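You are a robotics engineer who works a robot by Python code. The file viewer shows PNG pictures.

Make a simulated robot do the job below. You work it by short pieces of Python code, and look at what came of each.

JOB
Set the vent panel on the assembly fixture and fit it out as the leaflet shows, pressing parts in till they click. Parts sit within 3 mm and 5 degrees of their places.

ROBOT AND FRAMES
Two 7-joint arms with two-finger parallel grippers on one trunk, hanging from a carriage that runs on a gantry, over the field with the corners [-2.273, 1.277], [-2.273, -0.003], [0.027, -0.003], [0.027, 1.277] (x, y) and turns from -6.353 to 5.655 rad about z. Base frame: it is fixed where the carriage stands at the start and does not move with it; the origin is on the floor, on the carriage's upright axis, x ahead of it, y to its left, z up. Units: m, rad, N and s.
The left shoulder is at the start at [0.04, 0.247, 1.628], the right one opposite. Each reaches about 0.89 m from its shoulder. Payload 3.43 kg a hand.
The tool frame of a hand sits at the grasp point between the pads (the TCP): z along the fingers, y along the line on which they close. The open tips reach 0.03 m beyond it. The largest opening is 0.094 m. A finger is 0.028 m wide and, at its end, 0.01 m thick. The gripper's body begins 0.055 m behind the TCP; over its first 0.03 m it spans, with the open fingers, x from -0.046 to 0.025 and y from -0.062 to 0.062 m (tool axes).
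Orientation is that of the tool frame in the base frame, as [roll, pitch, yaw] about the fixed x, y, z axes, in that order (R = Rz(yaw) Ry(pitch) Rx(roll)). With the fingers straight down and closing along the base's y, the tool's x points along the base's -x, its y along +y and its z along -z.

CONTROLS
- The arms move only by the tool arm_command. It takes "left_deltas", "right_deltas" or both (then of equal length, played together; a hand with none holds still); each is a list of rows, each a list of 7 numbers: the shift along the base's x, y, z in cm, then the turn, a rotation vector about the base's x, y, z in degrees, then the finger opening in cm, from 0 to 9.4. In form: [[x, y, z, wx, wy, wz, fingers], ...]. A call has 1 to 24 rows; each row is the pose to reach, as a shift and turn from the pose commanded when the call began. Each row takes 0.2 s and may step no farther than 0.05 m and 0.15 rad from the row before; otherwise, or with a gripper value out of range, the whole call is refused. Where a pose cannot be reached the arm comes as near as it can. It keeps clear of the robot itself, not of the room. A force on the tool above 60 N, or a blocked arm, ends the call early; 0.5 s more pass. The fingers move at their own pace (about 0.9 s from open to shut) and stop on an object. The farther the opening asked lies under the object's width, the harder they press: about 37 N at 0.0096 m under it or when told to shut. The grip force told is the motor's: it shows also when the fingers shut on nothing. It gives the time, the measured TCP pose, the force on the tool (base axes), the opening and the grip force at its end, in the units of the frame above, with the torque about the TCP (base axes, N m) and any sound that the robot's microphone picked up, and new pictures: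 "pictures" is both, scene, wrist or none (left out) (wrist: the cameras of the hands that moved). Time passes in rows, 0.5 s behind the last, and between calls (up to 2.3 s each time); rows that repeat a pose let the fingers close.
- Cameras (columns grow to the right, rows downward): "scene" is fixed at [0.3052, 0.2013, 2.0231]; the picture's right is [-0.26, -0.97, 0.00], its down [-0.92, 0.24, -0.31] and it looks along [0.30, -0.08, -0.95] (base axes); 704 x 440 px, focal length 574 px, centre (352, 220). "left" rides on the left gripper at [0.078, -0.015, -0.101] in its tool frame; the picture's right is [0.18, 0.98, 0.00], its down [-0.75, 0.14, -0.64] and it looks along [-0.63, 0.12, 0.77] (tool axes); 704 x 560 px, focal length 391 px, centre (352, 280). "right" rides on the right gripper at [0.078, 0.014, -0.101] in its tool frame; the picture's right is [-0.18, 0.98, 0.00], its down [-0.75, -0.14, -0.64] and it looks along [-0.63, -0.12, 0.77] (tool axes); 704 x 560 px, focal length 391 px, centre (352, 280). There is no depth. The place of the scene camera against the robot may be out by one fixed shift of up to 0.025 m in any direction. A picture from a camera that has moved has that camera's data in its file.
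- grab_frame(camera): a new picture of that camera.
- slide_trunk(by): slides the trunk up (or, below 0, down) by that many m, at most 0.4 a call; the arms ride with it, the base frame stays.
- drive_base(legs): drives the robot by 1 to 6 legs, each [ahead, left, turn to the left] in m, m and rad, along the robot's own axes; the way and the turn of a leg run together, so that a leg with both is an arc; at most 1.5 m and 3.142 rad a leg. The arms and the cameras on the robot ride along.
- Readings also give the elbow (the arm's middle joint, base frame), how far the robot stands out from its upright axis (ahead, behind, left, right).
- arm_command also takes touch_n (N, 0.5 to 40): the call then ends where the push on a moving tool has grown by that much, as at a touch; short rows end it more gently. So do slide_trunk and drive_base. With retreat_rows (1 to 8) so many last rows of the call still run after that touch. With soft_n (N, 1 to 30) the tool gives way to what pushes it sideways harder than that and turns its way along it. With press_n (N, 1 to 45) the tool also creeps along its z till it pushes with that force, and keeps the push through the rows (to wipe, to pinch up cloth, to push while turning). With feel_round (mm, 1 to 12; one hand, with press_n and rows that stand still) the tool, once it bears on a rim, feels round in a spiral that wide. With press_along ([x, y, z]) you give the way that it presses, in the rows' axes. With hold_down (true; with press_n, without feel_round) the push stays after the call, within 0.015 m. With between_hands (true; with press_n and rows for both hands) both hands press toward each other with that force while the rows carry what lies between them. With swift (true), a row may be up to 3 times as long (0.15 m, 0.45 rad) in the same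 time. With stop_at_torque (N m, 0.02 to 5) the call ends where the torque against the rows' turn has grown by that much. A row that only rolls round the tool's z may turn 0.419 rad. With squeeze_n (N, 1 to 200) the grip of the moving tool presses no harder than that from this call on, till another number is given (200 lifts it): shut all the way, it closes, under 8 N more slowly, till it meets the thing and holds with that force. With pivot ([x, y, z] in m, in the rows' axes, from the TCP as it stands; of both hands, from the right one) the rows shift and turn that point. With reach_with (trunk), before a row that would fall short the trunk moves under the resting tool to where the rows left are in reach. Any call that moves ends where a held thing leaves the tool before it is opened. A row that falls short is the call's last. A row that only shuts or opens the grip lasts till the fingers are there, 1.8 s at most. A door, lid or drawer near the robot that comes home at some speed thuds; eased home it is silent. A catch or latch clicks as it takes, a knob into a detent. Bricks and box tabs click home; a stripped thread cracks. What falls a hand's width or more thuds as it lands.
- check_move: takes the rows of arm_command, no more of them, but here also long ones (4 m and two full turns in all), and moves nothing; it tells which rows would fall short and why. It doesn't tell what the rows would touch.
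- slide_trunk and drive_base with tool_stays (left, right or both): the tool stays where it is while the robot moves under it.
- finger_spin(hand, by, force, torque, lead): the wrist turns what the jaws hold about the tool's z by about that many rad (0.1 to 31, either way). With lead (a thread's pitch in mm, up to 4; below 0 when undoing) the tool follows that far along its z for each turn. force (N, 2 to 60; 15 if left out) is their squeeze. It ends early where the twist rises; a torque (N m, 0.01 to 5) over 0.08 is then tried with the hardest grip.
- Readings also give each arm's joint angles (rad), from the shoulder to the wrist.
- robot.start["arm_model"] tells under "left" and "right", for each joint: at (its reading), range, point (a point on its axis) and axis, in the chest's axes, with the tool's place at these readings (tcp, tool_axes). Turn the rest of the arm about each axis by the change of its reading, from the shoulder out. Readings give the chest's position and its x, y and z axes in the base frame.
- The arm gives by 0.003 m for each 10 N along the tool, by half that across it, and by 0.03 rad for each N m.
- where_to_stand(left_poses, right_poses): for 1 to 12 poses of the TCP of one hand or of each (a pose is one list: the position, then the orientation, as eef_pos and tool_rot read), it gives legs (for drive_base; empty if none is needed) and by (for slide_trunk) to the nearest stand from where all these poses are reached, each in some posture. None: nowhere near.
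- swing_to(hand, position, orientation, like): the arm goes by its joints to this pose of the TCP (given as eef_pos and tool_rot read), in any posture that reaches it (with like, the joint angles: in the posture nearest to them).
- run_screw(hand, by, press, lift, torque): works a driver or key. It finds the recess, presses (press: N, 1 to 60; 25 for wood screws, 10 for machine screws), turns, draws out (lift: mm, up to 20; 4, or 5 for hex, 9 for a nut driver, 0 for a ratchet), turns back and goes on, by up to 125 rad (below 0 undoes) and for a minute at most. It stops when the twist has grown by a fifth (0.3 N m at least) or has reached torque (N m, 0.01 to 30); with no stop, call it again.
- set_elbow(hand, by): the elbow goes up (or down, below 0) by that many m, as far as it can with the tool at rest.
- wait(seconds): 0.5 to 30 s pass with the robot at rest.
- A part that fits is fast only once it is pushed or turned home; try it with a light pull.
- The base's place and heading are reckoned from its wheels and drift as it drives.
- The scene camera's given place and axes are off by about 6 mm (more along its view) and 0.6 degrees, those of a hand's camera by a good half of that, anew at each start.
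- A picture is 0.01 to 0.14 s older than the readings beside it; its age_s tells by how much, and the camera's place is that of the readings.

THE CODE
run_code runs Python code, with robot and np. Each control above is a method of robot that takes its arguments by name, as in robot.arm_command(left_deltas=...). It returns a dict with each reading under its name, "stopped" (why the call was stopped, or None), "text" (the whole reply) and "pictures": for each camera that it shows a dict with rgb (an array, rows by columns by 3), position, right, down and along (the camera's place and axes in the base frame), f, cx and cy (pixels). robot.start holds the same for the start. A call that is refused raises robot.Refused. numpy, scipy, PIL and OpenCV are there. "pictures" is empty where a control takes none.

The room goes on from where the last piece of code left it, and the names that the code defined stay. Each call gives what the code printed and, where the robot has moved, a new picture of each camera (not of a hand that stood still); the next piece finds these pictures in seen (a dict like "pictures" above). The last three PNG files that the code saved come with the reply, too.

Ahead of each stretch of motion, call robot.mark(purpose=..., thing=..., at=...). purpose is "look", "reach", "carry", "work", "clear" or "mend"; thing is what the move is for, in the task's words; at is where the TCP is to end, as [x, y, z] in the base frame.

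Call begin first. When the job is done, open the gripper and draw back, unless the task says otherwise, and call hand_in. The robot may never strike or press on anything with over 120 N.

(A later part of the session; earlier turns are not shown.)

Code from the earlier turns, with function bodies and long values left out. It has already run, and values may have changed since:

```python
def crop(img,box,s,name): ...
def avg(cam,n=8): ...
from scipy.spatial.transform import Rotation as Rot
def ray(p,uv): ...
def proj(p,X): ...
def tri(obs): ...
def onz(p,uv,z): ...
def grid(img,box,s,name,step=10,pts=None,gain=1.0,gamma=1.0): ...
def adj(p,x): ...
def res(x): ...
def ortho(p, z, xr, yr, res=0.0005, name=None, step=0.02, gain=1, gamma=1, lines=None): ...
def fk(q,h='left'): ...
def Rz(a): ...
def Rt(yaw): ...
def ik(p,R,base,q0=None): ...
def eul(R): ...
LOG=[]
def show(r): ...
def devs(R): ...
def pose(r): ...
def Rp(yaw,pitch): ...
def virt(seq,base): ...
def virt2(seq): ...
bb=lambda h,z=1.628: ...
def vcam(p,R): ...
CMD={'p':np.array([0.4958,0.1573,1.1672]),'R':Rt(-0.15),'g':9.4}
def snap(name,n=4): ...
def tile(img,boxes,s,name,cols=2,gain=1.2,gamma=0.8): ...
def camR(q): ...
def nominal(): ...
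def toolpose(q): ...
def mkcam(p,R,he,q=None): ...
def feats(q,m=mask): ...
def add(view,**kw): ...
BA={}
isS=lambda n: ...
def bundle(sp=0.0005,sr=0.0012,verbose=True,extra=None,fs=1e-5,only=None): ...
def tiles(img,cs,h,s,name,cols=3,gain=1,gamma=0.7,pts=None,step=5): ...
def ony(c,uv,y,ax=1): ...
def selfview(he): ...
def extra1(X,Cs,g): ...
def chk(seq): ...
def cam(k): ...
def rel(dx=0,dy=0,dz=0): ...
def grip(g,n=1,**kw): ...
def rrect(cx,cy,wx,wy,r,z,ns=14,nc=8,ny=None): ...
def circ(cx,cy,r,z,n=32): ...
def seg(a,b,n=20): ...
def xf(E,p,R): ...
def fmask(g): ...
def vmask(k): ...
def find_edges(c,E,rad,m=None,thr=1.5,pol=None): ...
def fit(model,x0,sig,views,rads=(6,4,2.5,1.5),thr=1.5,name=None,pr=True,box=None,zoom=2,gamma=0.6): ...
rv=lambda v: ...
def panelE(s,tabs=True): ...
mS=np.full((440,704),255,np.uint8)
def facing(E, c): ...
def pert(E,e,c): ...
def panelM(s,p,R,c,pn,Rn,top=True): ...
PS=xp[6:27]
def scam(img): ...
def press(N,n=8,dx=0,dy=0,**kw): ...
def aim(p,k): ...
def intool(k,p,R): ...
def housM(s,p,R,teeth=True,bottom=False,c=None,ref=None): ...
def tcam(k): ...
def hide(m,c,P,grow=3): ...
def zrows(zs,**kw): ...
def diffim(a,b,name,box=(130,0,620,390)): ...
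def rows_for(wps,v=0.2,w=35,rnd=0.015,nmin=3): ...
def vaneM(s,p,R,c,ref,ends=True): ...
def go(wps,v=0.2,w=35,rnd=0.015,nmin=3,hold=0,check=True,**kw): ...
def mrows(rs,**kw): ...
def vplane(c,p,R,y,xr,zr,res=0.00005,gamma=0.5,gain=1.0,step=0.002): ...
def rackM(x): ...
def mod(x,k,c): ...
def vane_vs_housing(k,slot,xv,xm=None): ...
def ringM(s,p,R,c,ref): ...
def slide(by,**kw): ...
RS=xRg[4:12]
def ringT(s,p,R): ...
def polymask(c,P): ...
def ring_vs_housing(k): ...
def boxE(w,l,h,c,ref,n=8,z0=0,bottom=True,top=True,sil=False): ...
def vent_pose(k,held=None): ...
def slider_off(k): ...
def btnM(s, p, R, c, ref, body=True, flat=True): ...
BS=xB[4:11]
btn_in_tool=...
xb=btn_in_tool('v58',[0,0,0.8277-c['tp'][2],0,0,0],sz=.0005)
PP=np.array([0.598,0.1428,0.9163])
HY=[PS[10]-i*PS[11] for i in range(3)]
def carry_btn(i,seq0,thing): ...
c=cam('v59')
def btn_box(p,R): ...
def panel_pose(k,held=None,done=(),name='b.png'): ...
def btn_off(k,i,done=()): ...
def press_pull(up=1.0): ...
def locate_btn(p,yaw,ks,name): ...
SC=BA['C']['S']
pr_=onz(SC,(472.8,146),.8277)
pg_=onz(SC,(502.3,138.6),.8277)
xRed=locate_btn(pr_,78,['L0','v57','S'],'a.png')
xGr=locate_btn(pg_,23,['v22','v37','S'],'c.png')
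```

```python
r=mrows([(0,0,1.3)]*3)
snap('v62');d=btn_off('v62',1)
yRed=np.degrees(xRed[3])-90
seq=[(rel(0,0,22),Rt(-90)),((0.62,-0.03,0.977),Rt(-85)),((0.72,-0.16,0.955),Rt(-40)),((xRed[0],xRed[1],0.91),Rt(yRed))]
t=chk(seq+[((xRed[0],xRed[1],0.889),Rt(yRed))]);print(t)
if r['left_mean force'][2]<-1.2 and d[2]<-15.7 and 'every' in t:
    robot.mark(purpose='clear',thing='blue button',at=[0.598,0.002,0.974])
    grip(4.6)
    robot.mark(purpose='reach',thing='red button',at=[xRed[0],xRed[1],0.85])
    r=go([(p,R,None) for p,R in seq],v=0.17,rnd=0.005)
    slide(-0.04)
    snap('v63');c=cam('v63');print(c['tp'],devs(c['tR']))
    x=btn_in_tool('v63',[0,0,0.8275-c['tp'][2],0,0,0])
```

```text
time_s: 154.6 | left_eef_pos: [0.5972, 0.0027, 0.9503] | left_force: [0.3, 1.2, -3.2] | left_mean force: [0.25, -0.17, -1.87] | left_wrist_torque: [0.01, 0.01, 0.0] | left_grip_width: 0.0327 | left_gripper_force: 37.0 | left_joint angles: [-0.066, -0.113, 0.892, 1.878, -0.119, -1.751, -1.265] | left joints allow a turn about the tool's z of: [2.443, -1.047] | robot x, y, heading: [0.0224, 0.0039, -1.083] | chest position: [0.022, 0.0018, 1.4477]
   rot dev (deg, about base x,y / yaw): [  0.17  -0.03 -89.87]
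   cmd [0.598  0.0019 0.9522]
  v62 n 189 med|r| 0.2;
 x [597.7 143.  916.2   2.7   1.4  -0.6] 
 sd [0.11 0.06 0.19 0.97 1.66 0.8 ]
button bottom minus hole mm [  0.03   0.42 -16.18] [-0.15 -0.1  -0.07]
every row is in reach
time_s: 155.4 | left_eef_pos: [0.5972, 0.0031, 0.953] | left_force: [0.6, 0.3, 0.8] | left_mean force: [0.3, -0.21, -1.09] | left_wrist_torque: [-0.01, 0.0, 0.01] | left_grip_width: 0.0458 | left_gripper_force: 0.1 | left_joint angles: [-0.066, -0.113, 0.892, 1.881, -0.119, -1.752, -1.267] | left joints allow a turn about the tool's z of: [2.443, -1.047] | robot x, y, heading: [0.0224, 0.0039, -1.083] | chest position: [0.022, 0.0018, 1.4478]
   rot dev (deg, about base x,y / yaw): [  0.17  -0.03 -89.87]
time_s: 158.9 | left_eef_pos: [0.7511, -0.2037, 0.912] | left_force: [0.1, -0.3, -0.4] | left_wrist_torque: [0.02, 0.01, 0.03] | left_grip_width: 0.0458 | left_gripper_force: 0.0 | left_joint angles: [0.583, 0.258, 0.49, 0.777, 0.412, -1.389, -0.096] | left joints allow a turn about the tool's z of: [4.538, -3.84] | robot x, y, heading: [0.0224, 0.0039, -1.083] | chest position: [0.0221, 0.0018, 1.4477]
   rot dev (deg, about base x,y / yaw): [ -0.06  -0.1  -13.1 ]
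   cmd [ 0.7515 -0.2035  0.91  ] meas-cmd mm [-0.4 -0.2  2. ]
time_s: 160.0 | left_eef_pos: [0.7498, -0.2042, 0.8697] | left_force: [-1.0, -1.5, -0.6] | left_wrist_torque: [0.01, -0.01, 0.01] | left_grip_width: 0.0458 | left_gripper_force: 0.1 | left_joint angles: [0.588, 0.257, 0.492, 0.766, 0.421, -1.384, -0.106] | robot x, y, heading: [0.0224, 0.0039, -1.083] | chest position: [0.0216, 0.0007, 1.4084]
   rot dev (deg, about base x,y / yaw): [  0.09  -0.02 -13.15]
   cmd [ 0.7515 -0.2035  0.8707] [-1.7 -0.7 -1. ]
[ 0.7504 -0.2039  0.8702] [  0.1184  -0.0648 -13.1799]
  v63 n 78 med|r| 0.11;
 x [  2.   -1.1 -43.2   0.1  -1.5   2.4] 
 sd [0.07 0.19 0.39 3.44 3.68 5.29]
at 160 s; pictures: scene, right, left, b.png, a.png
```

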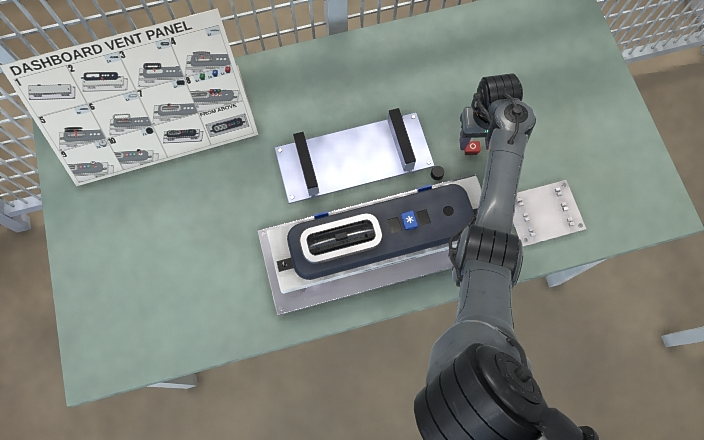

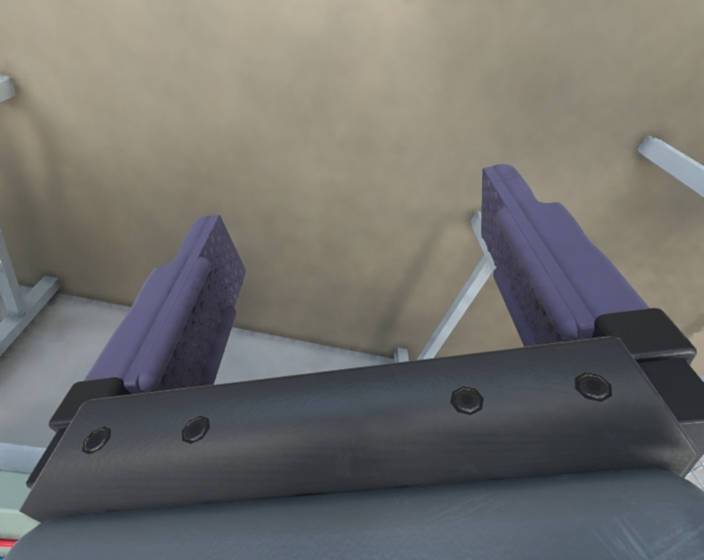

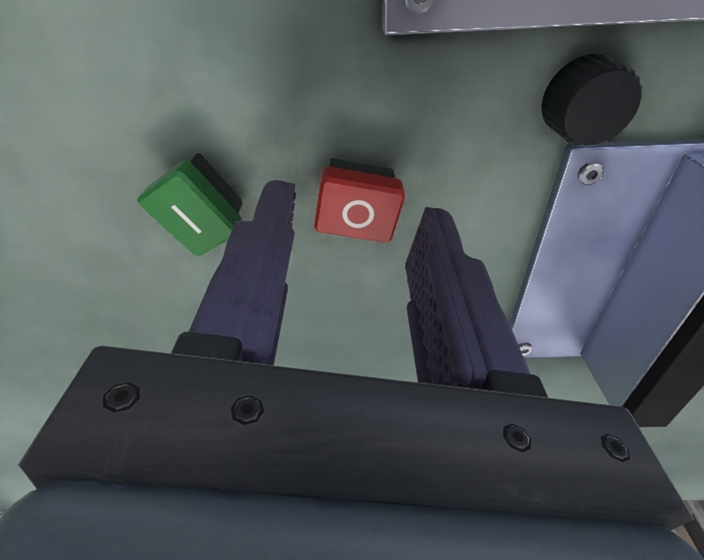

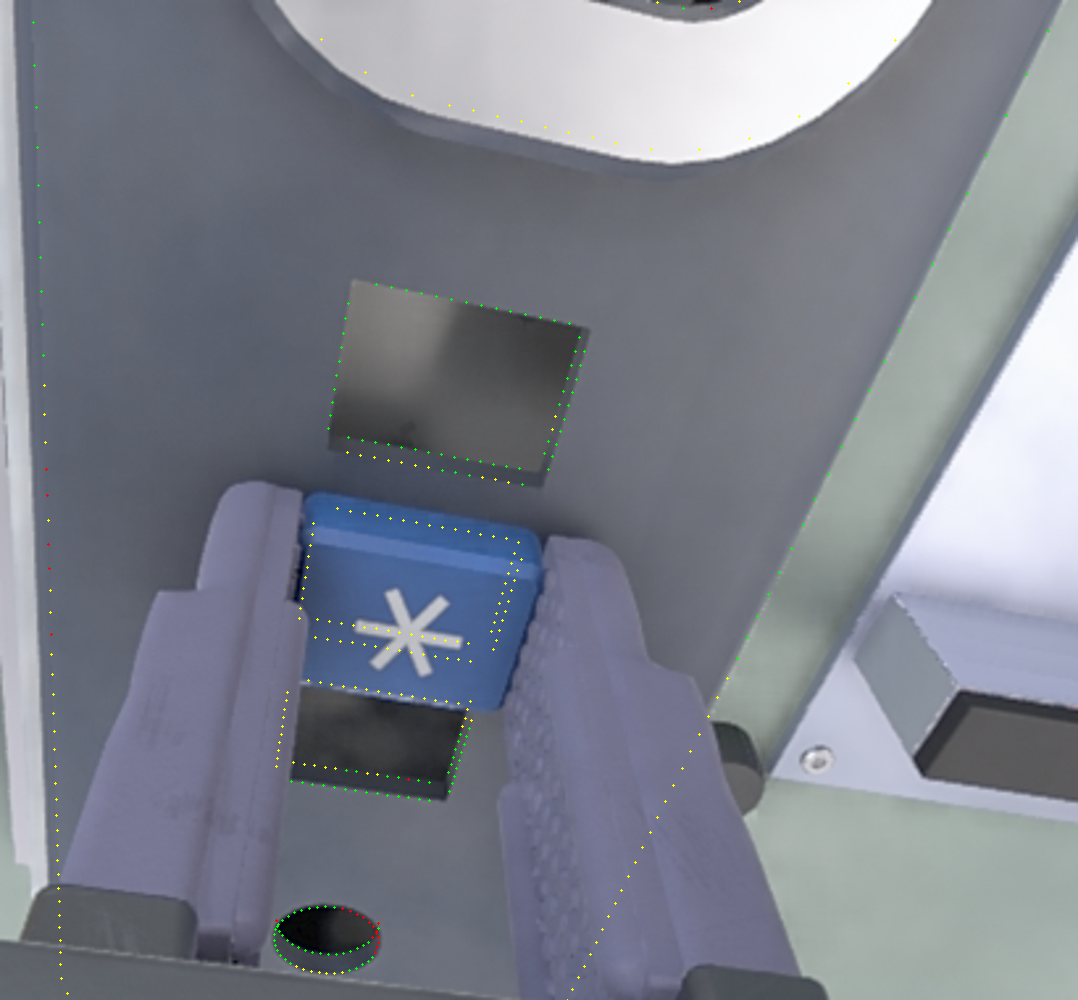

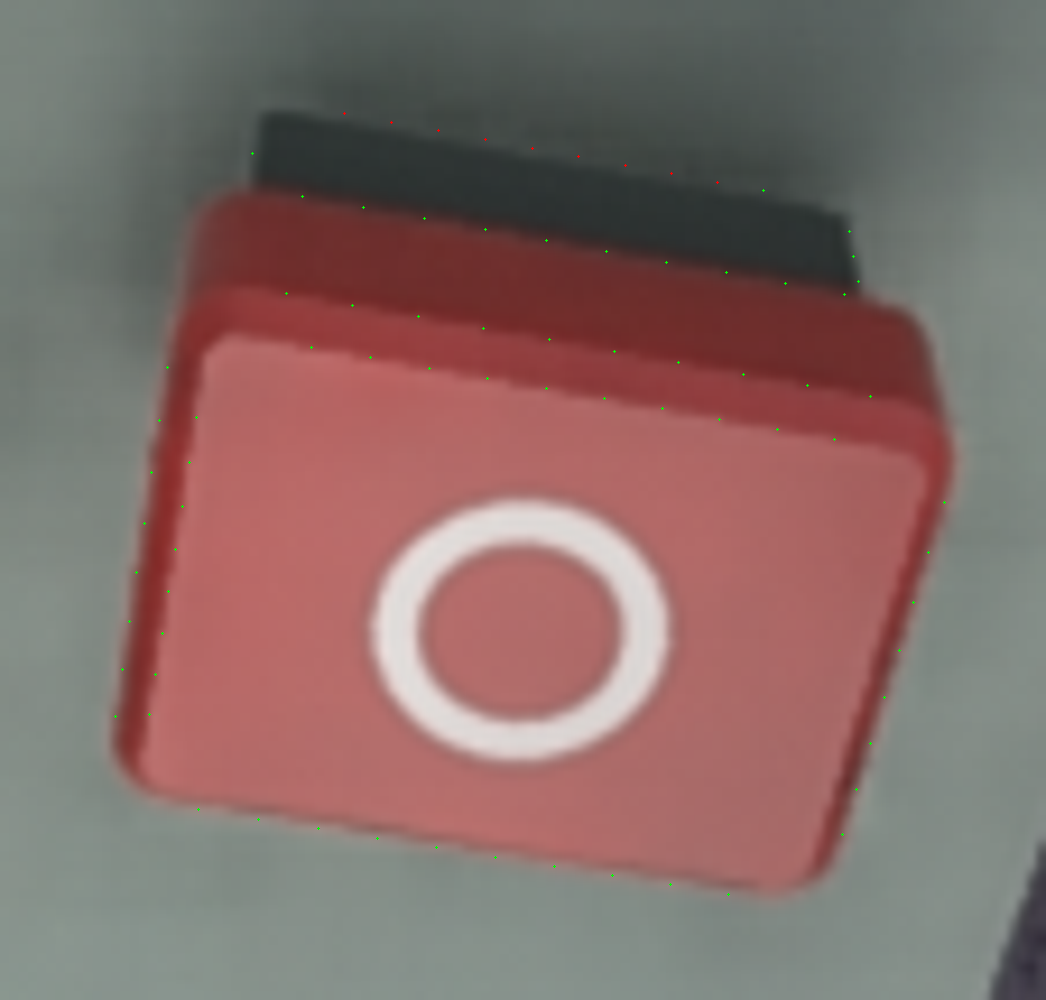

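```python
r=go([(rel(1.0,1.3,-21.3),None,None)],v=0.04)
grip(0)
snap('v64');c=cam('v64');print(c['tp'],devs(c['tR']))
xb=btn_in_tool('v64',[0,0,0.8273-c['tp'][2],0,0,0],sz=.0005)
assert 0.031<LOG[-1]['left_grip_width']<0.035
robot.mark(purpose='carry',thing='red button',at=[0.598,0.032,0.95])
slide(0.04)
r=carry_btn(0,[((0.74,-0.19,0.945),Rt(-28)),((0.67,-0.06,0.992),Rt(-80))],'red button')
snap('v65');c=cam('v65');print(c['tp'],devs(c['tR']))
def panel_pose(k,held=None,done=(),name='b.png',dial=True):
    c=cam(k);m=vmask(k)
    if held is not None:m=hide(m,tcam(k),held,2)
    Hn=np.vstack([rrect(0,HY[i],PS[8],PS[9],0.002,0,14,0,10) for i in range(3) if i not in done]+[circ(0,PS[12],PS[13],0,40)])
    wall=~facing(xf(Hn,PP,np.eye(3)),c);Lo=Hn[wall].copy();Lo[:,2]-=PS[19]
    E=np.vstack(([Hn,Lo] if dial else [])+[rrect(PS[6],PS[7],PS[3],PS[4],PS[5],PS[20],12,8,80)])
    for i in sorted(done,reverse=True):
        occ=hide(np.full((560,704),255,np.uint8),c,btn_box(PP+[0,HY[i],.0119],np.eye(3))[np.arange(12)%3<2],3)
        uv=np.clip(proj(c,E[:,:3]+PP),0,[703,559]).astype(int);E=E[occ[uv[:,1],uv[:,0]]>0]
        pb=np.array([0,HY[i]+0.0004,.0119]);E=np.vstack([E,btnM(BS,pb,np.eye(3),c,(PP+pb,np.eye(3)),False)])
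    E=np.vstack([E,ringT(RS,np.array([0,RY,.0136]),np.eye(3))])
    return fit(lambda x,k_,c_:xf(E,x[:3],rv(x[3:6])),[*PP,0.002,0,-.001],[.002]*3+[.002,.002,.004],{k:(c,m)},rads=(6,4,2.5,1.5),name=name)
RY=-0.0008
d=btn_off('v65',0,(1,))
```

```text
time_s: 161.3 | left_eef_pos: [0.7513, -0.2034, 0.8508] | left_force: [-0.5, -0.1, 0.1] | left_wrist_torque: [0.06, 0.03, 0.01] | left_grip_width: 0.0458 | left_gripper_force: 0.0 | left_joint angles: [0.616, 0.271, 0.522, 0.66, 0.38, -1.3, -0.087] | left joints allow a turn about the tool's z of: [4.189, -3.665] | robot x, y, heading: [0.0224, 0.0039, -1.083] | chest position: [0.0215, 0.0008, 1.4084]
   rot dev (deg, about base x,y / yaw): [ -0.06  -0.1  -13.15]
   cmd [ 0.7525 -0.2022  0.8494] meas-cmd mm [-1.2 -1.2  1.4]
time_s: 162.5 | left_eef_pos: [0.7511, -0.2034, 0.8508] | left_force: [-0.1, -0.6, -1.6] | left_mean force: [0.09, -0.01, -0.12] | left_wrist_torque: [0.05, 0.01, -0.04] | left_grip_width: 0.0328 | left_gripper_force: 37.2 | left_joint angles: [0.616, 0.271, 0.522, 0.661, 0.38, -1.3, -0.089] | left joints allow a turn about the tool's z of: [4.189, -3.665] | robot x, y, heading: [0.0224, 0.0039, -1.083] | chest position: [0.0215, 0.0008, 1.4083]
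   rot dev (deg, about base x,y / yaw): [ -0.06  -0.1  -13.15]
[ 0.7512 -0.2026  0.8501] [ -0.0092  -0.0798 -13.1913]
  v64 n 50 med|r| 0.26;
 x [  0.4  -1.3 -23.2  -0.9  -0.1 -10.6] 
 sd [0.17 0.21 0.35 3.16 3.97 6.59]
time_s: 163.6 | left_eef_pos: [0.7514, -0.2026, 0.8903] | left_force: [-0.8, 0.2, 0.2] | left_wrist_torque: [0.0, -0.04, 0.01] | left_grip_width: 0.0328 | left_gripper_force: 36.9 | left_joint angles: [0.616, 0.269, 0.522, 0.663, 0.389, -1.3, -0.098] | robot x, y, heading: [0.0224, 0.0039, -1.083] | chest position: [0.0228, 0.002, 1.4487]
   rot dev (deg, about base x,y / yaw): [ -0.06  -0.1  -13.15]
   cmd [ 0.7525 -0.2022  0.8898] [-1.1 -0.4  0.5]
every row is in reach
time_s: 167.3 | left_eef_pos: [0.595, 0.034, 0.9726] | left_force: [0.2, 0.7, -0.3] | left_wrist_torque: [-0.02, -0.01, -0.02] | left_grip_width: 0.0328 | left_gripper_force: 37.2 | left_joint angles: [-0.049, -0.141, 1.002, 1.955, -0.157, -1.808, -1.346] | left joints allow a turn about the tool's z of: [2.269, -0.873] | robot x, y, heading: [0.0224, 0.0039, -1.083] | chest position: [0.0229, 0.002, 1.4487]
   rot dev (deg, about base x,y / yaw): [  0.11  -0.21 -90.22]
   cmd [0.598  0.0335 0.9735] meas-cmd mm [-3.   0.5 -0.9]
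[0.5957 0.0346 0.9721] [  0.1323  -0.192  -90.2302]
  v65 n 227 med|r| 0.18;
 x [597.7 143.5 915.3   5.2  -0.4  -1.5] 
 sd [0.06 0.06 0.15 0.77 1.4  0.61]
button bottom minus hole mm [-1.25  0.51  6.14] [-0.22 -0.18 -0.75]
at 167 s; pictures: scene, right, left, a.png, b.png
```

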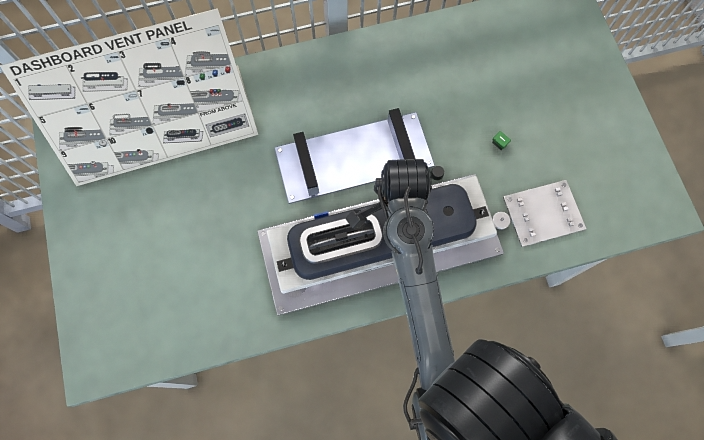

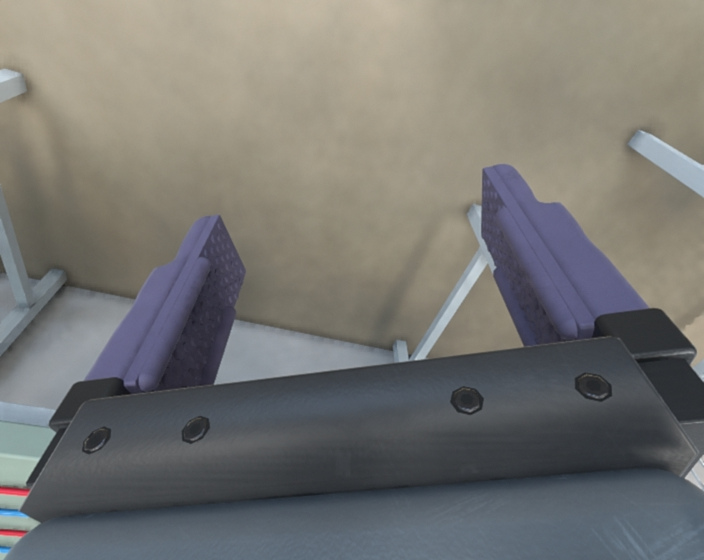

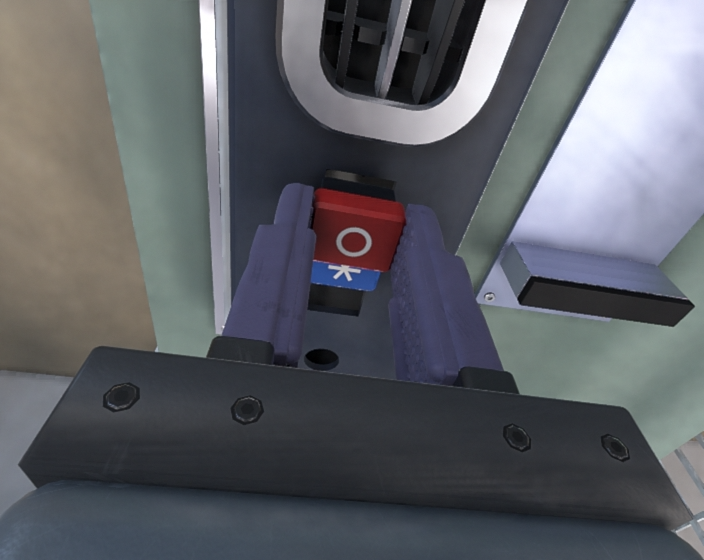

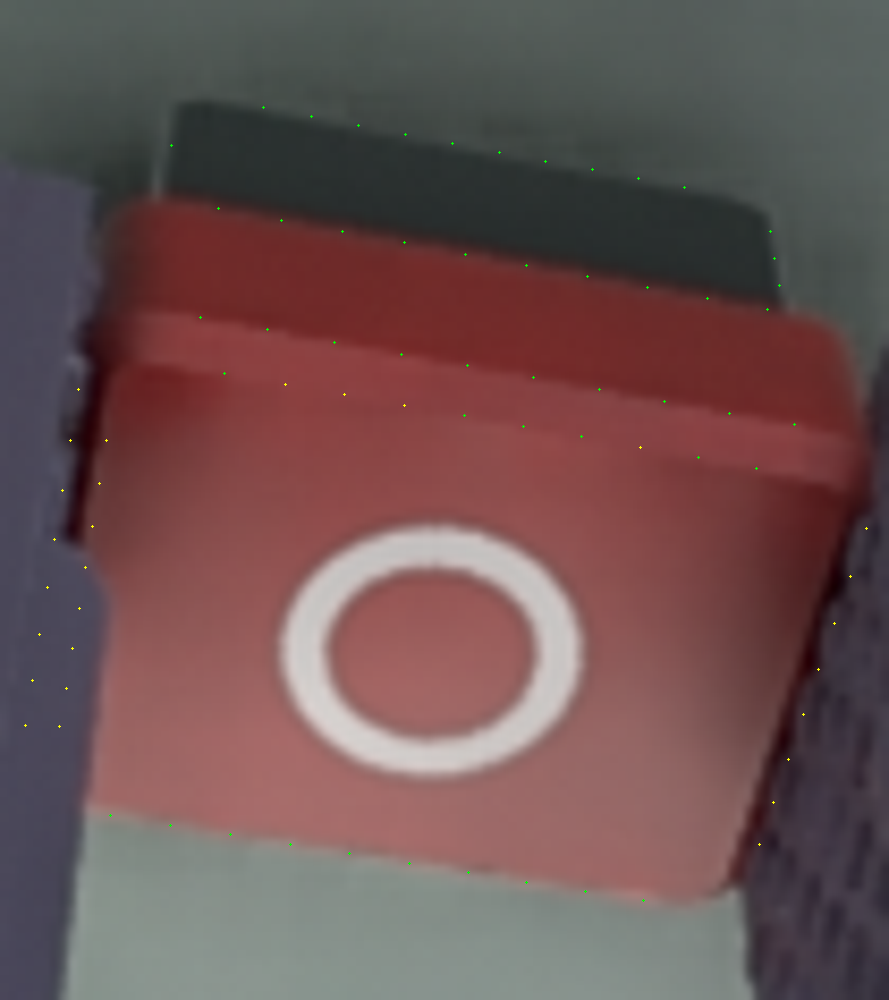

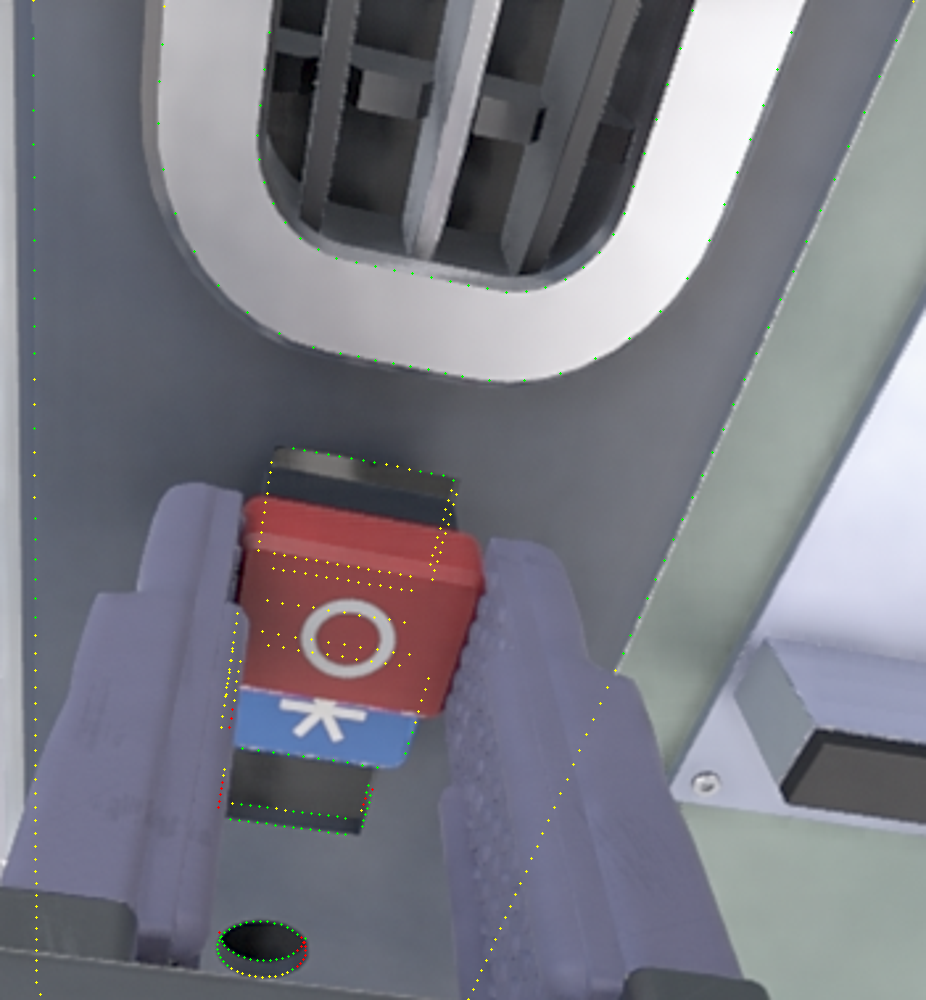

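```python
robot.mark(purpose='work',thing='red button',at=[0.598,0.034,0.950])
r=go([(rel(0.7,-0.1,-3),Rt(-89.85),None),(rel(0.7,-0.1,-25),None,None)],v=0.016,rnd=0,touch_n=6)
snap('v66');d=btn_off('v66',0,(1,))
if 'snap' in r['text']:
    r=press_pull(2.2);snap('v67');d=btn_off('v67',0,(1,))
xGr=locate_btn(xGr[:3],29,['v63','v64','v22','v37'],'c.png')
```

```text
time_s: 169.6 | left_eef_pos: [0.598, 0.0339, 0.9508] | left_force: [0.7, 2.3, 3.2] | left_wrist_torque: [-0.21, 0.13, -0.11] | left_grip_width: 0.0328 | left_gripper_force: 37.2 | left_joint angles: [-0.054, -0.14, 0.997, 1.892, -0.157, -1.747, -1.33] | left joints allow a turn about the tool's z of: [2.269, -5.236] | robot x, y, heading: [0.0224, 0.0039, -1.083] | chest position: [0.0229, 0.0022, 1.4488] | heard: snap
   rot dev (deg, about base x,y / yaw): [ -0.06  -0.03 -89.76]
   cmd [0.5987 0.0334 0.9485] meas-cmd mm [-0.7  0.5  2.3]
  v66 n 174 med|r| 0.12;
 x [598.2 142.8 916.8   6.3   0.8   0.4] 
 sd [0.06 0.06 0.13 0.73 1.32 0.84]
button bottom minus hole mm [  0.26  -0.47 -16.93] [-0.5  -0.08 -0.4 ]
time_s: 171.0 | left_eef_pos: [0.598, 0.0338, 0.9508] | left_force: [-0.5, 0.2, -0.1] | left_mean force: [0.19, 0.27, 0.55] | left_wrist_torque: [-0.01, 0.04, 0.0] | left_grip_width: 0.0328 | left_gripper_force: 37.3 | left_joint angles: [-0.054, -0.138, 0.997, 1.892, -0.157, -1.747, -1.33] | left joints allow a turn about the tool's z of: [2.269, -5.236] | robot x, y, heading: [0.0224, 0.0039, -1.083] | chest position: [0.0229, 0.002, 1.4486]
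   rot dev (deg, about base x,y / yaw): [ -0.06  -0.03 -89.76]
   cmd [0.5987 0.0334 0.9507]
  v67 n 173 med|r| 0.13;
 x [598.2 142.7 916.9   6.4   0.7   0.6] 
 sd [0.06 0.06 0.13 0.74 1.33 0.84]
button bottom minus hole mm [  0.25  -0.47 -16.93] [-0.5  -0.07 -0.41]
  v63 n 59 med|r| 0.13;  v64 n 71 med|r| 0.12;  v22 n 55 med|r| 0.08;  v37 n 39 med|r| 0.21;
 x [ 751.9 -273.4  825.8  511.9    0.1    0.6   -0.4    0.6   -0.1    0.3   -0.2   -0.5    0.4   -0.6   -0.2   -0.3    0.3   -0.2    0.3   -0.4   -0.9   -0.1
   -0.3    0.2   -0.6    0.5    0.5    0.1] 
 sd [0.35 0.31 0.36 3.75 0.35 0.34 0.4  1.13 1.13 1.16 0.35 0.33 0.37 1.12 1.13 1.16 0.42 0.37 0.42 1.09 1.01 1.1  0.4  0.34 0.41 1.14 1.1  1.14]
at 171 s; pictures: scene, left, b.png, c.png
```

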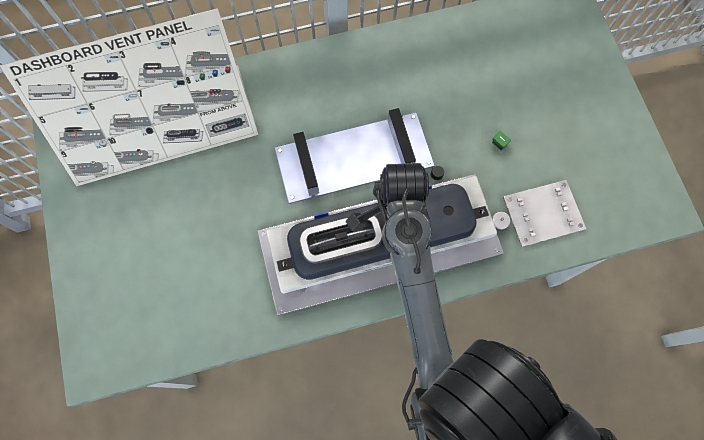

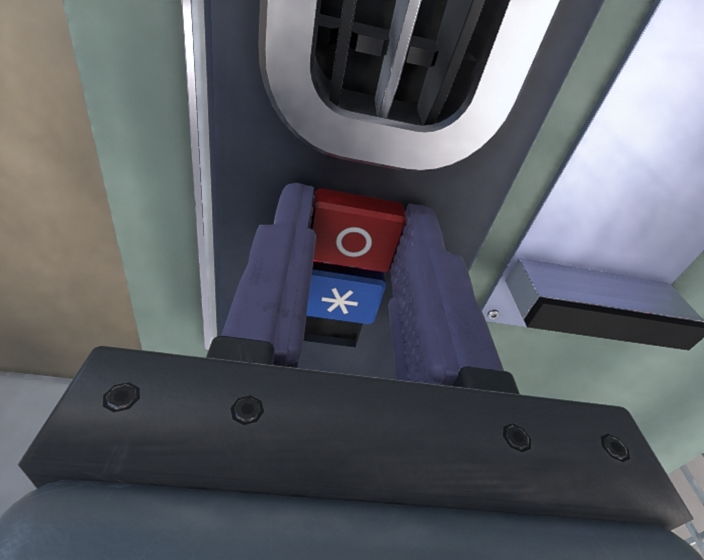

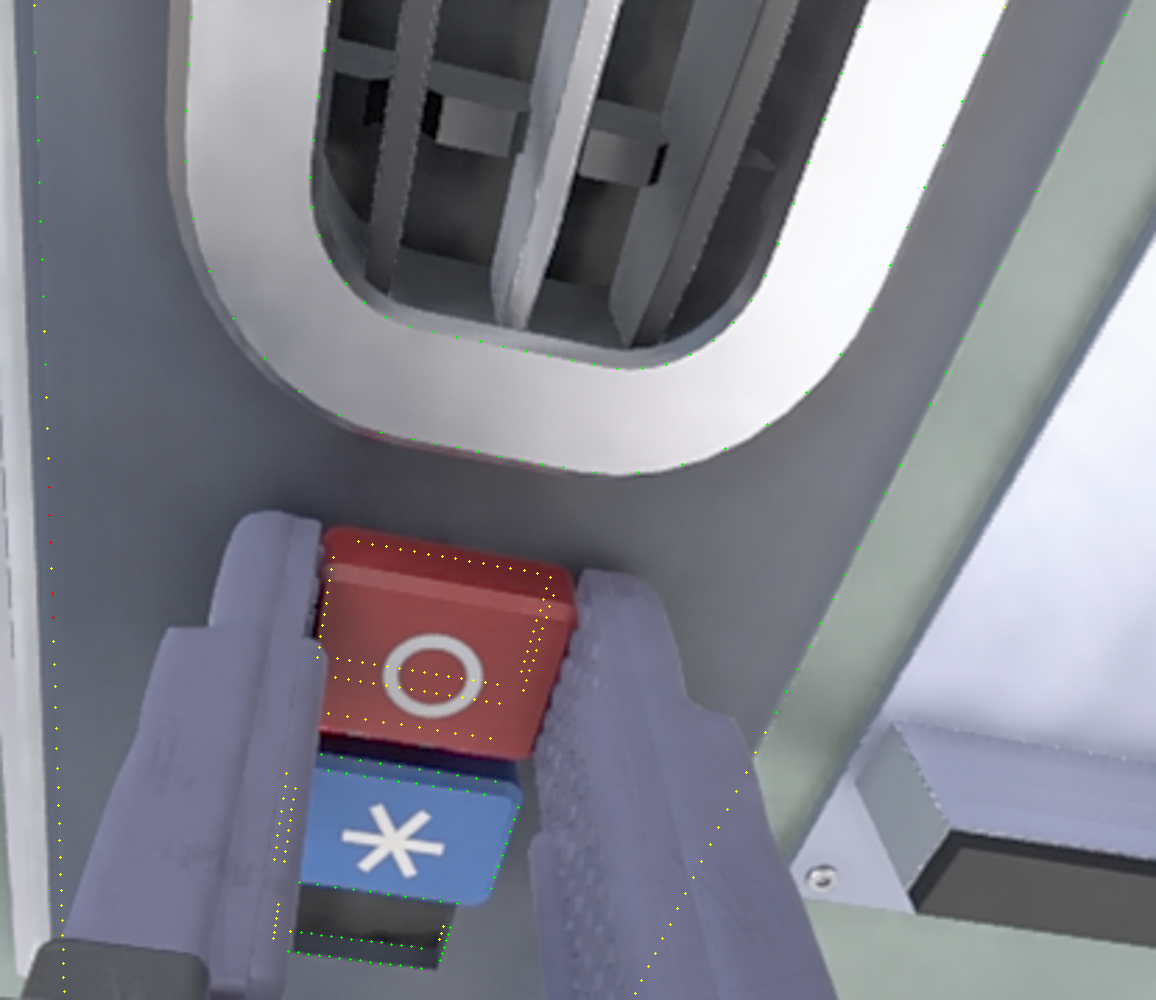

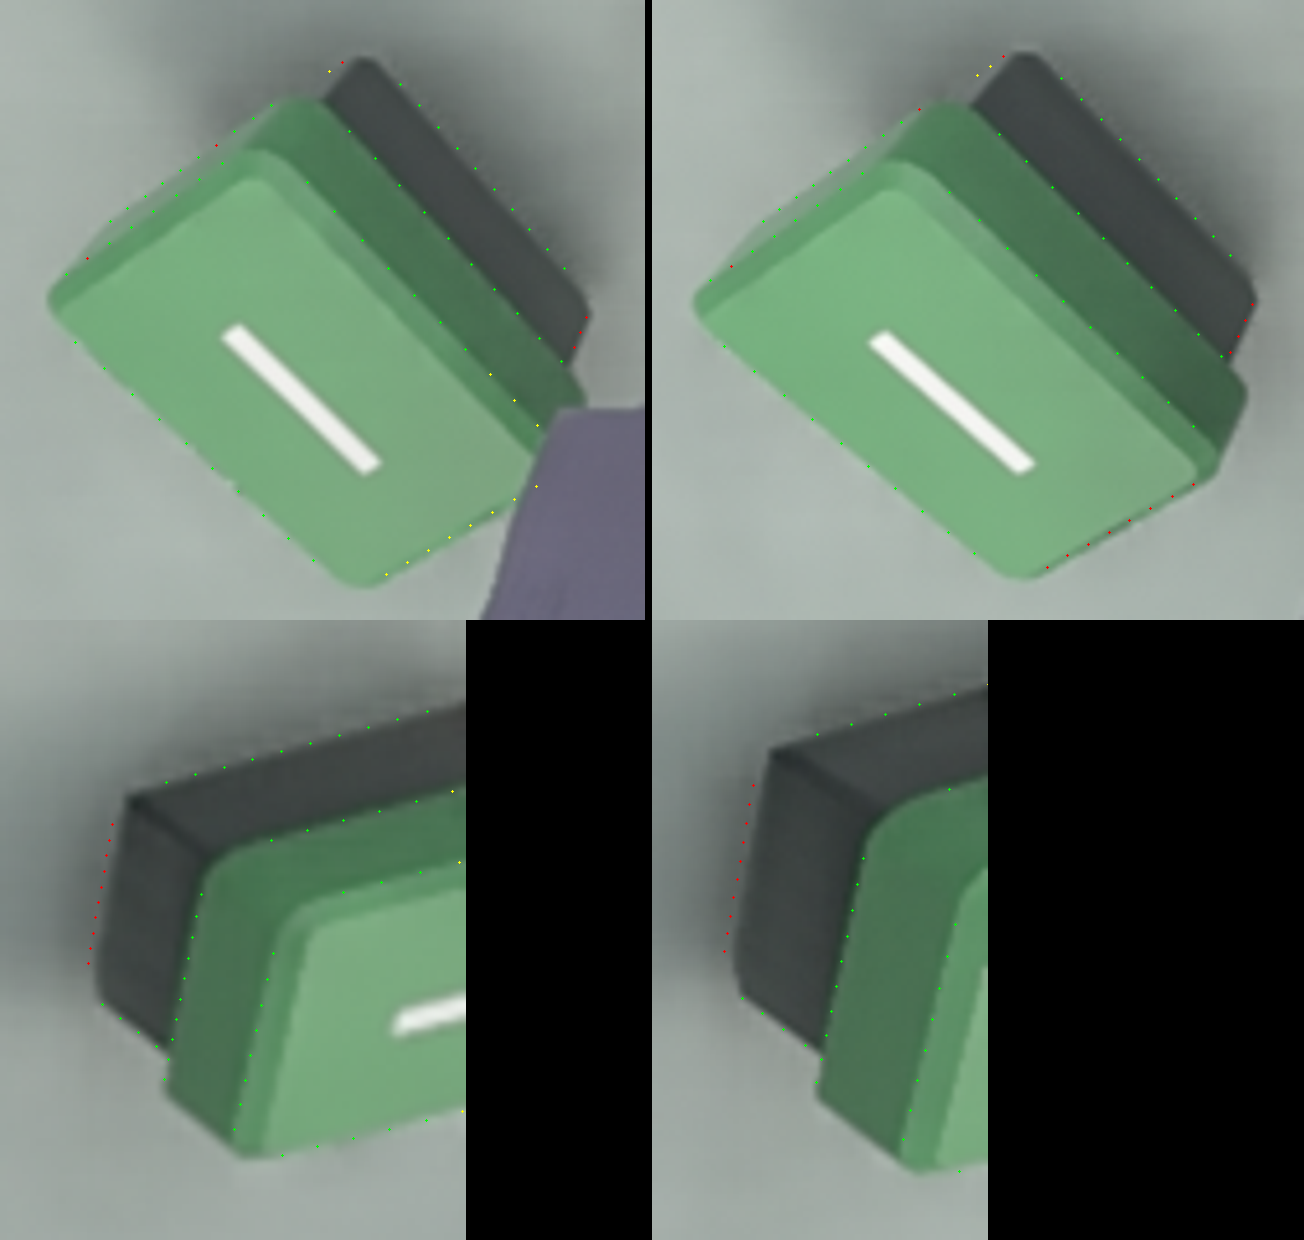

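```python
print(CMD)
r=mrows([(0,0,1.3)]*3)
snap('v68')
print(btn_off('v68',0,(1,)))
```

```text
{'p': array([0.5987, 0.0334, 0.9507]), 'R': array([[-0.0026,  1.    ,  0.    ],
       [ 1.    ,  0.0026,  0.    ],
       [ 0.    ,  0.    , -1.    ]]), 'g': 0}
time_s: 171.9 | left_eef_pos: [0.5981, 0.0328, 0.9505] | left_force: [-1.0, 1.2, -3.2] | left_mean force: [0.28, 0.47, -3.85] | left_wrist_torque: [-0.16, -0.01, -0.07] | left_grip_width: 0.0328 | left_gripper_force: 37.3 | left_joint angles: [-0.061, -0.136, 0.988, 1.895, -0.157, -1.747, -1.323] | left joints allow a turn about the tool's z of: [2.269, -1.047] | robot x, y, heading: [0.0224, 0.0039, -1.083] | chest position: [0.0227, 0.002, 1.4487]
   rot dev (deg, about base x,y / yaw): [  0.23  -0.2  -89.76]
   cmd [0.5987 0.0334 0.952 ]
  v68 n 174 med|r| 0.17;
 x [598.2 142.9 917.5  10.5  -1.4   0.1] 
 sd [0.06 0.05 0.12 0.74 1.32 0.83]
button bottom minus hole mm [  0.26  -0.44 -16.96] [-0.42 -0.1  -0.4 ]
[  0.2615  -0.4411 -16.9566]
at 172 s; pictures: scene, b.png
```

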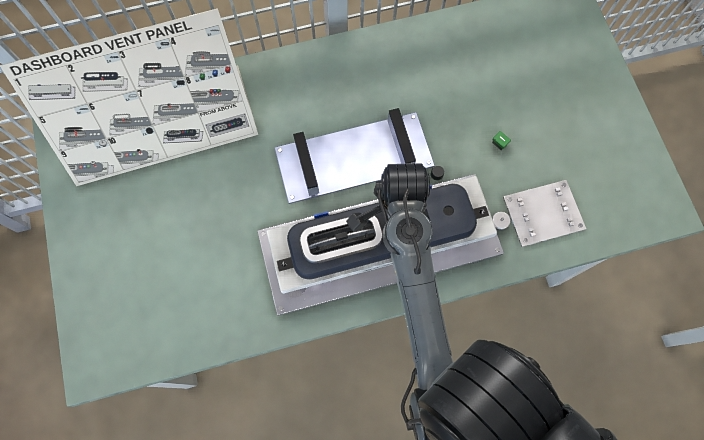

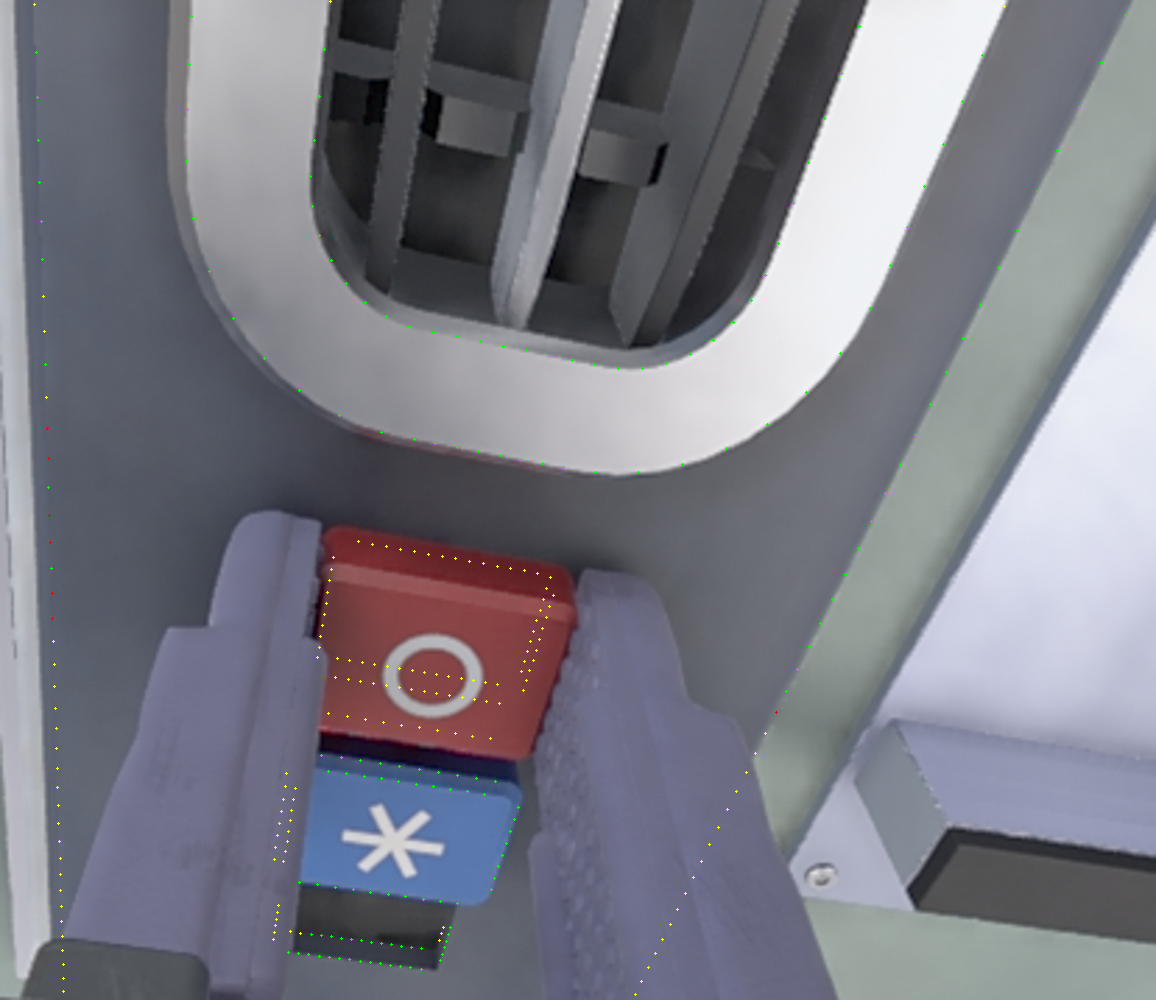

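```python
print(xGr)
print(chk([(np.array([0.5987,0.0334,0.975]),Rt(-89.85)),(np.array([0.68,-0.12,0.98]),Rt(-75)),(np.array([0.7519,-0.2734,0.97]),Rt(-60.7)),(np.array([0.7519,-0.2734,0.949]),Rt(-60.7))]))
```

```text
[ 0.7519 -0.2734  0.8258  0.5119  0.0001  0.0006 -0.0004  0.0006 -0.0001  0.0003 -0.0002 -0.0005  0.0004 -0.0006 -0.0002 -0.0003  0.0003 -0.0002  0.0003
 -0.0004 -0.0009 -0.0001 -0.0003  0.0002 -0.0006  0.0005  0.0005  0.0001]
every row is in reach
at 172 s; pictures: scene
```

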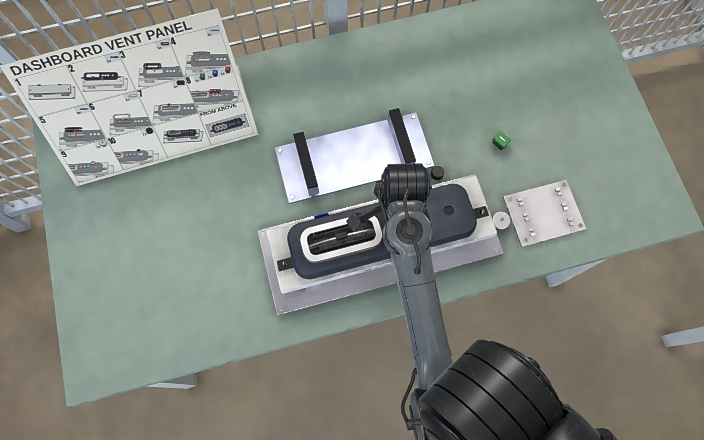

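```python
robot.mark(purpose='clear',thing='red button',at=[0.5987,0.0334,0.975])
r=show(robot.arm_command(left_deltas=[[0,0,-0.12,0,0,0,0]]));CMD['p']=CMD['p']+[0,0,-0.0012]
grip(4.6)
robot.mark(purpose='reach',thing='green button',at=[0.7519,-0.2734,0.8495])
go([(np.array([0.5987,0.0334,0.978]),None,None),(np.array([0.68,-0.12,0.985]),Rt(-75),None),(np.array([0.7519,-0.2734,0.975]),Rt(-60.7),None)],v=0.2,rnd=0.012)
snap('v69')
slide(-0.10)
snap('v70')
```

```text
time_s: 172.4 | left_eef_pos: [0.5975, 0.0321, 0.9502] | left_force: [0.8, 1.4, -1.8] | left_wrist_torque: [-0.32, 0.05, -0.01] | left_grip_width: 0.0328 | left_gripper_force: 37.0 | left_joint angles: [-0.058, -0.14, 0.993, 1.894, -0.157, -1.745, -1.326] | left joints allow a turn about the tool's z of: [2.269, -1.047] | robot x, y, heading: [0.0224, 0.0039, -1.083] | chest position: [0.0228, 0.0021, 1.4487]
   rot dev (deg, about base x,y / yaw): [ -0.11  -0.09 -89.82]
time_s: 173.3 | left_eef_pos: [0.5966, 0.0319, 0.9507] | left_force: [-0.4, -0.3, 0.4] | left_mean force: [0.34, 0.2, -1.3] | left_wrist_torque: [0.0, 0.02, -0.01] | left_grip_width: 0.0458 | left_gripper_force: 0.0 | left_joint angles: [-0.058, -0.14, 0.993, 1.895, -0.157, -1.747, -1.326] | left joints allow a turn about the tool's z of: [2.269, -1.047] | robot x, y, heading: [0.0224, 0.0039, -1.083] | chest position: [0.0228, 0.002, 1.4488]
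   rot dev (deg, about base x,y / yaw): [ -0.11  -0.09 -89.82]
time_s: 176.2 | left_eef_pos: [0.7503, -0.2734, 0.9747] | left_force: [-0.6, 0.1, 0.1] | left_wrist_torque: [0.0, -0.01, 0.03] | left_grip_width: 0.0458 | left_gripper_force: 0.1 | left_joint angles: [0.682, 0.29, 0.347, 0.782, 0.101, -1.517, -0.527] | left joints allow a turn about the tool's z of: [3.491, -4.363] | robot x, y, heading: [0.0224, 0.0039, -1.083] | chest position: [0.0227, 0.002, 1.4487]
   rot dev (deg, about base x,y / yaw): [  0.18   0.14 -60.77]
   cmd [ 0.7519 -0.2734  0.975 ] meas-cmd mm [-1.6  0.  -0.3]
time_s: 177.9 | left_eef_pos: [0.7517, -0.2737, 0.8759] | left_force: [0.5, 0.1, 0.1] | left_wrist_torque: [0.04, 0.01, 0.02] | left_grip_width: 0.0458 | left_gripper_force: 0.0 | left_joint angles: [0.684, 0.286, 0.347, 0.782, 0.145, -1.517, -0.569] | robot x, y, heading: [0.0224, 0.0039, -1.083] | chest position: [0.0226, 0.003, 1.3475]
   rot dev (deg, about base x,y / yaw): [  0.03   0.06 -60.82]
   cmd [ 0.7519 -0.2734  0.8738] [-0.2 -0.3  2.1]
at 178 s; pictures: scene, right, left
```

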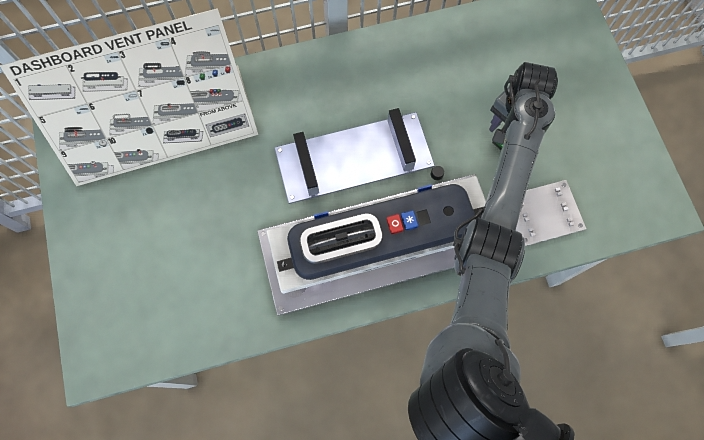

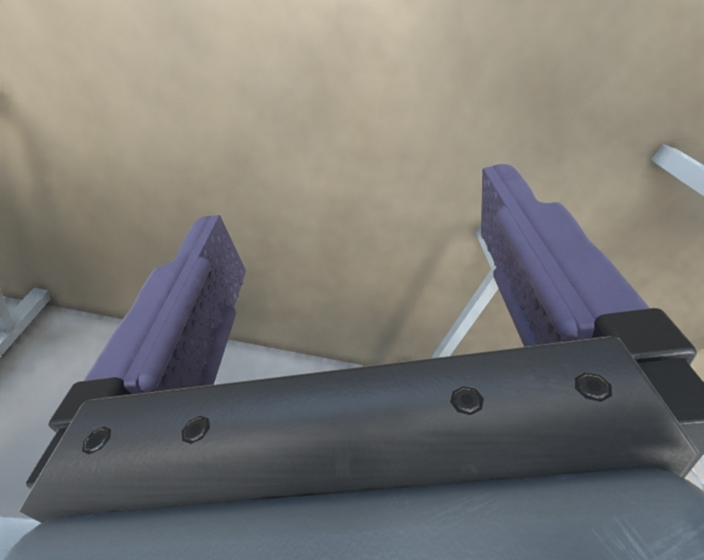

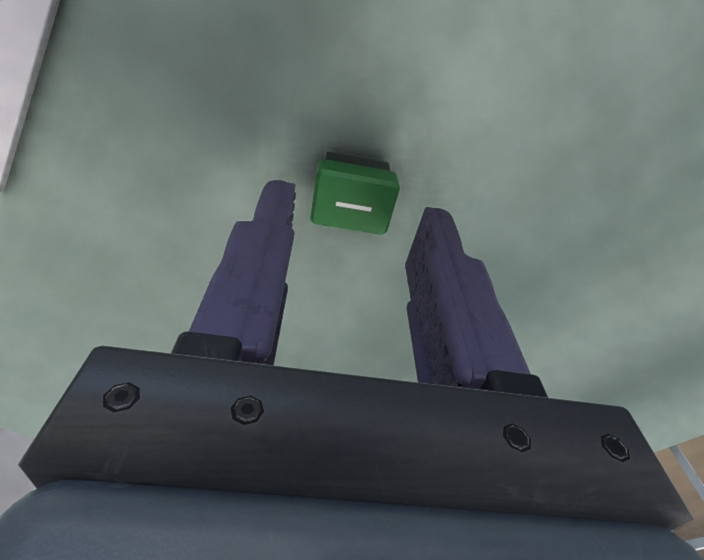

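```python
xGr2=locate_btn(xGr[:3],np.degrees(xGr[3]),['v69','v70'],'a.png')
xGr3=locate_btn(xGr2[:3],np.degrees(xGr2[3]),['v70'],None)
print(np.degrees(xGr2[3]),np.degrees(xGr3[3]), xb)
```

```text
v69 n 55 med|r| 0.16;  v70 n 59 med|r| 0.22;
 x [ 751.8 -273.8  826.5  510.3   -0.5    0.4    0.1    0.5    0.7   -0.1    0.5   -0.4    0.3   -0.5   -0.7    0.1] 
 sd [0.42 0.41 0.49 5.22 0.4  0.39 0.46 1.1  1.11 1.18 0.4  0.39 0.43 1.15 1.16 1.18]
  v70 n 59 med|r| 0.17;
 x [ 752.6 -274.3  826.5  511.     0.    -0.     0.    -0.1   -0.1    0. ] 
 sd [0.57 0.55 0.52 6.21 0.49 0.49 0.44 1.18 1.19 1.2 ]
29.23978106030164 29.28081264124109 [ 0.0004 -0.0013 -0.0232 -0.0009 -0.0001 -0.0106]
at 178 s; pictures: a.png
```

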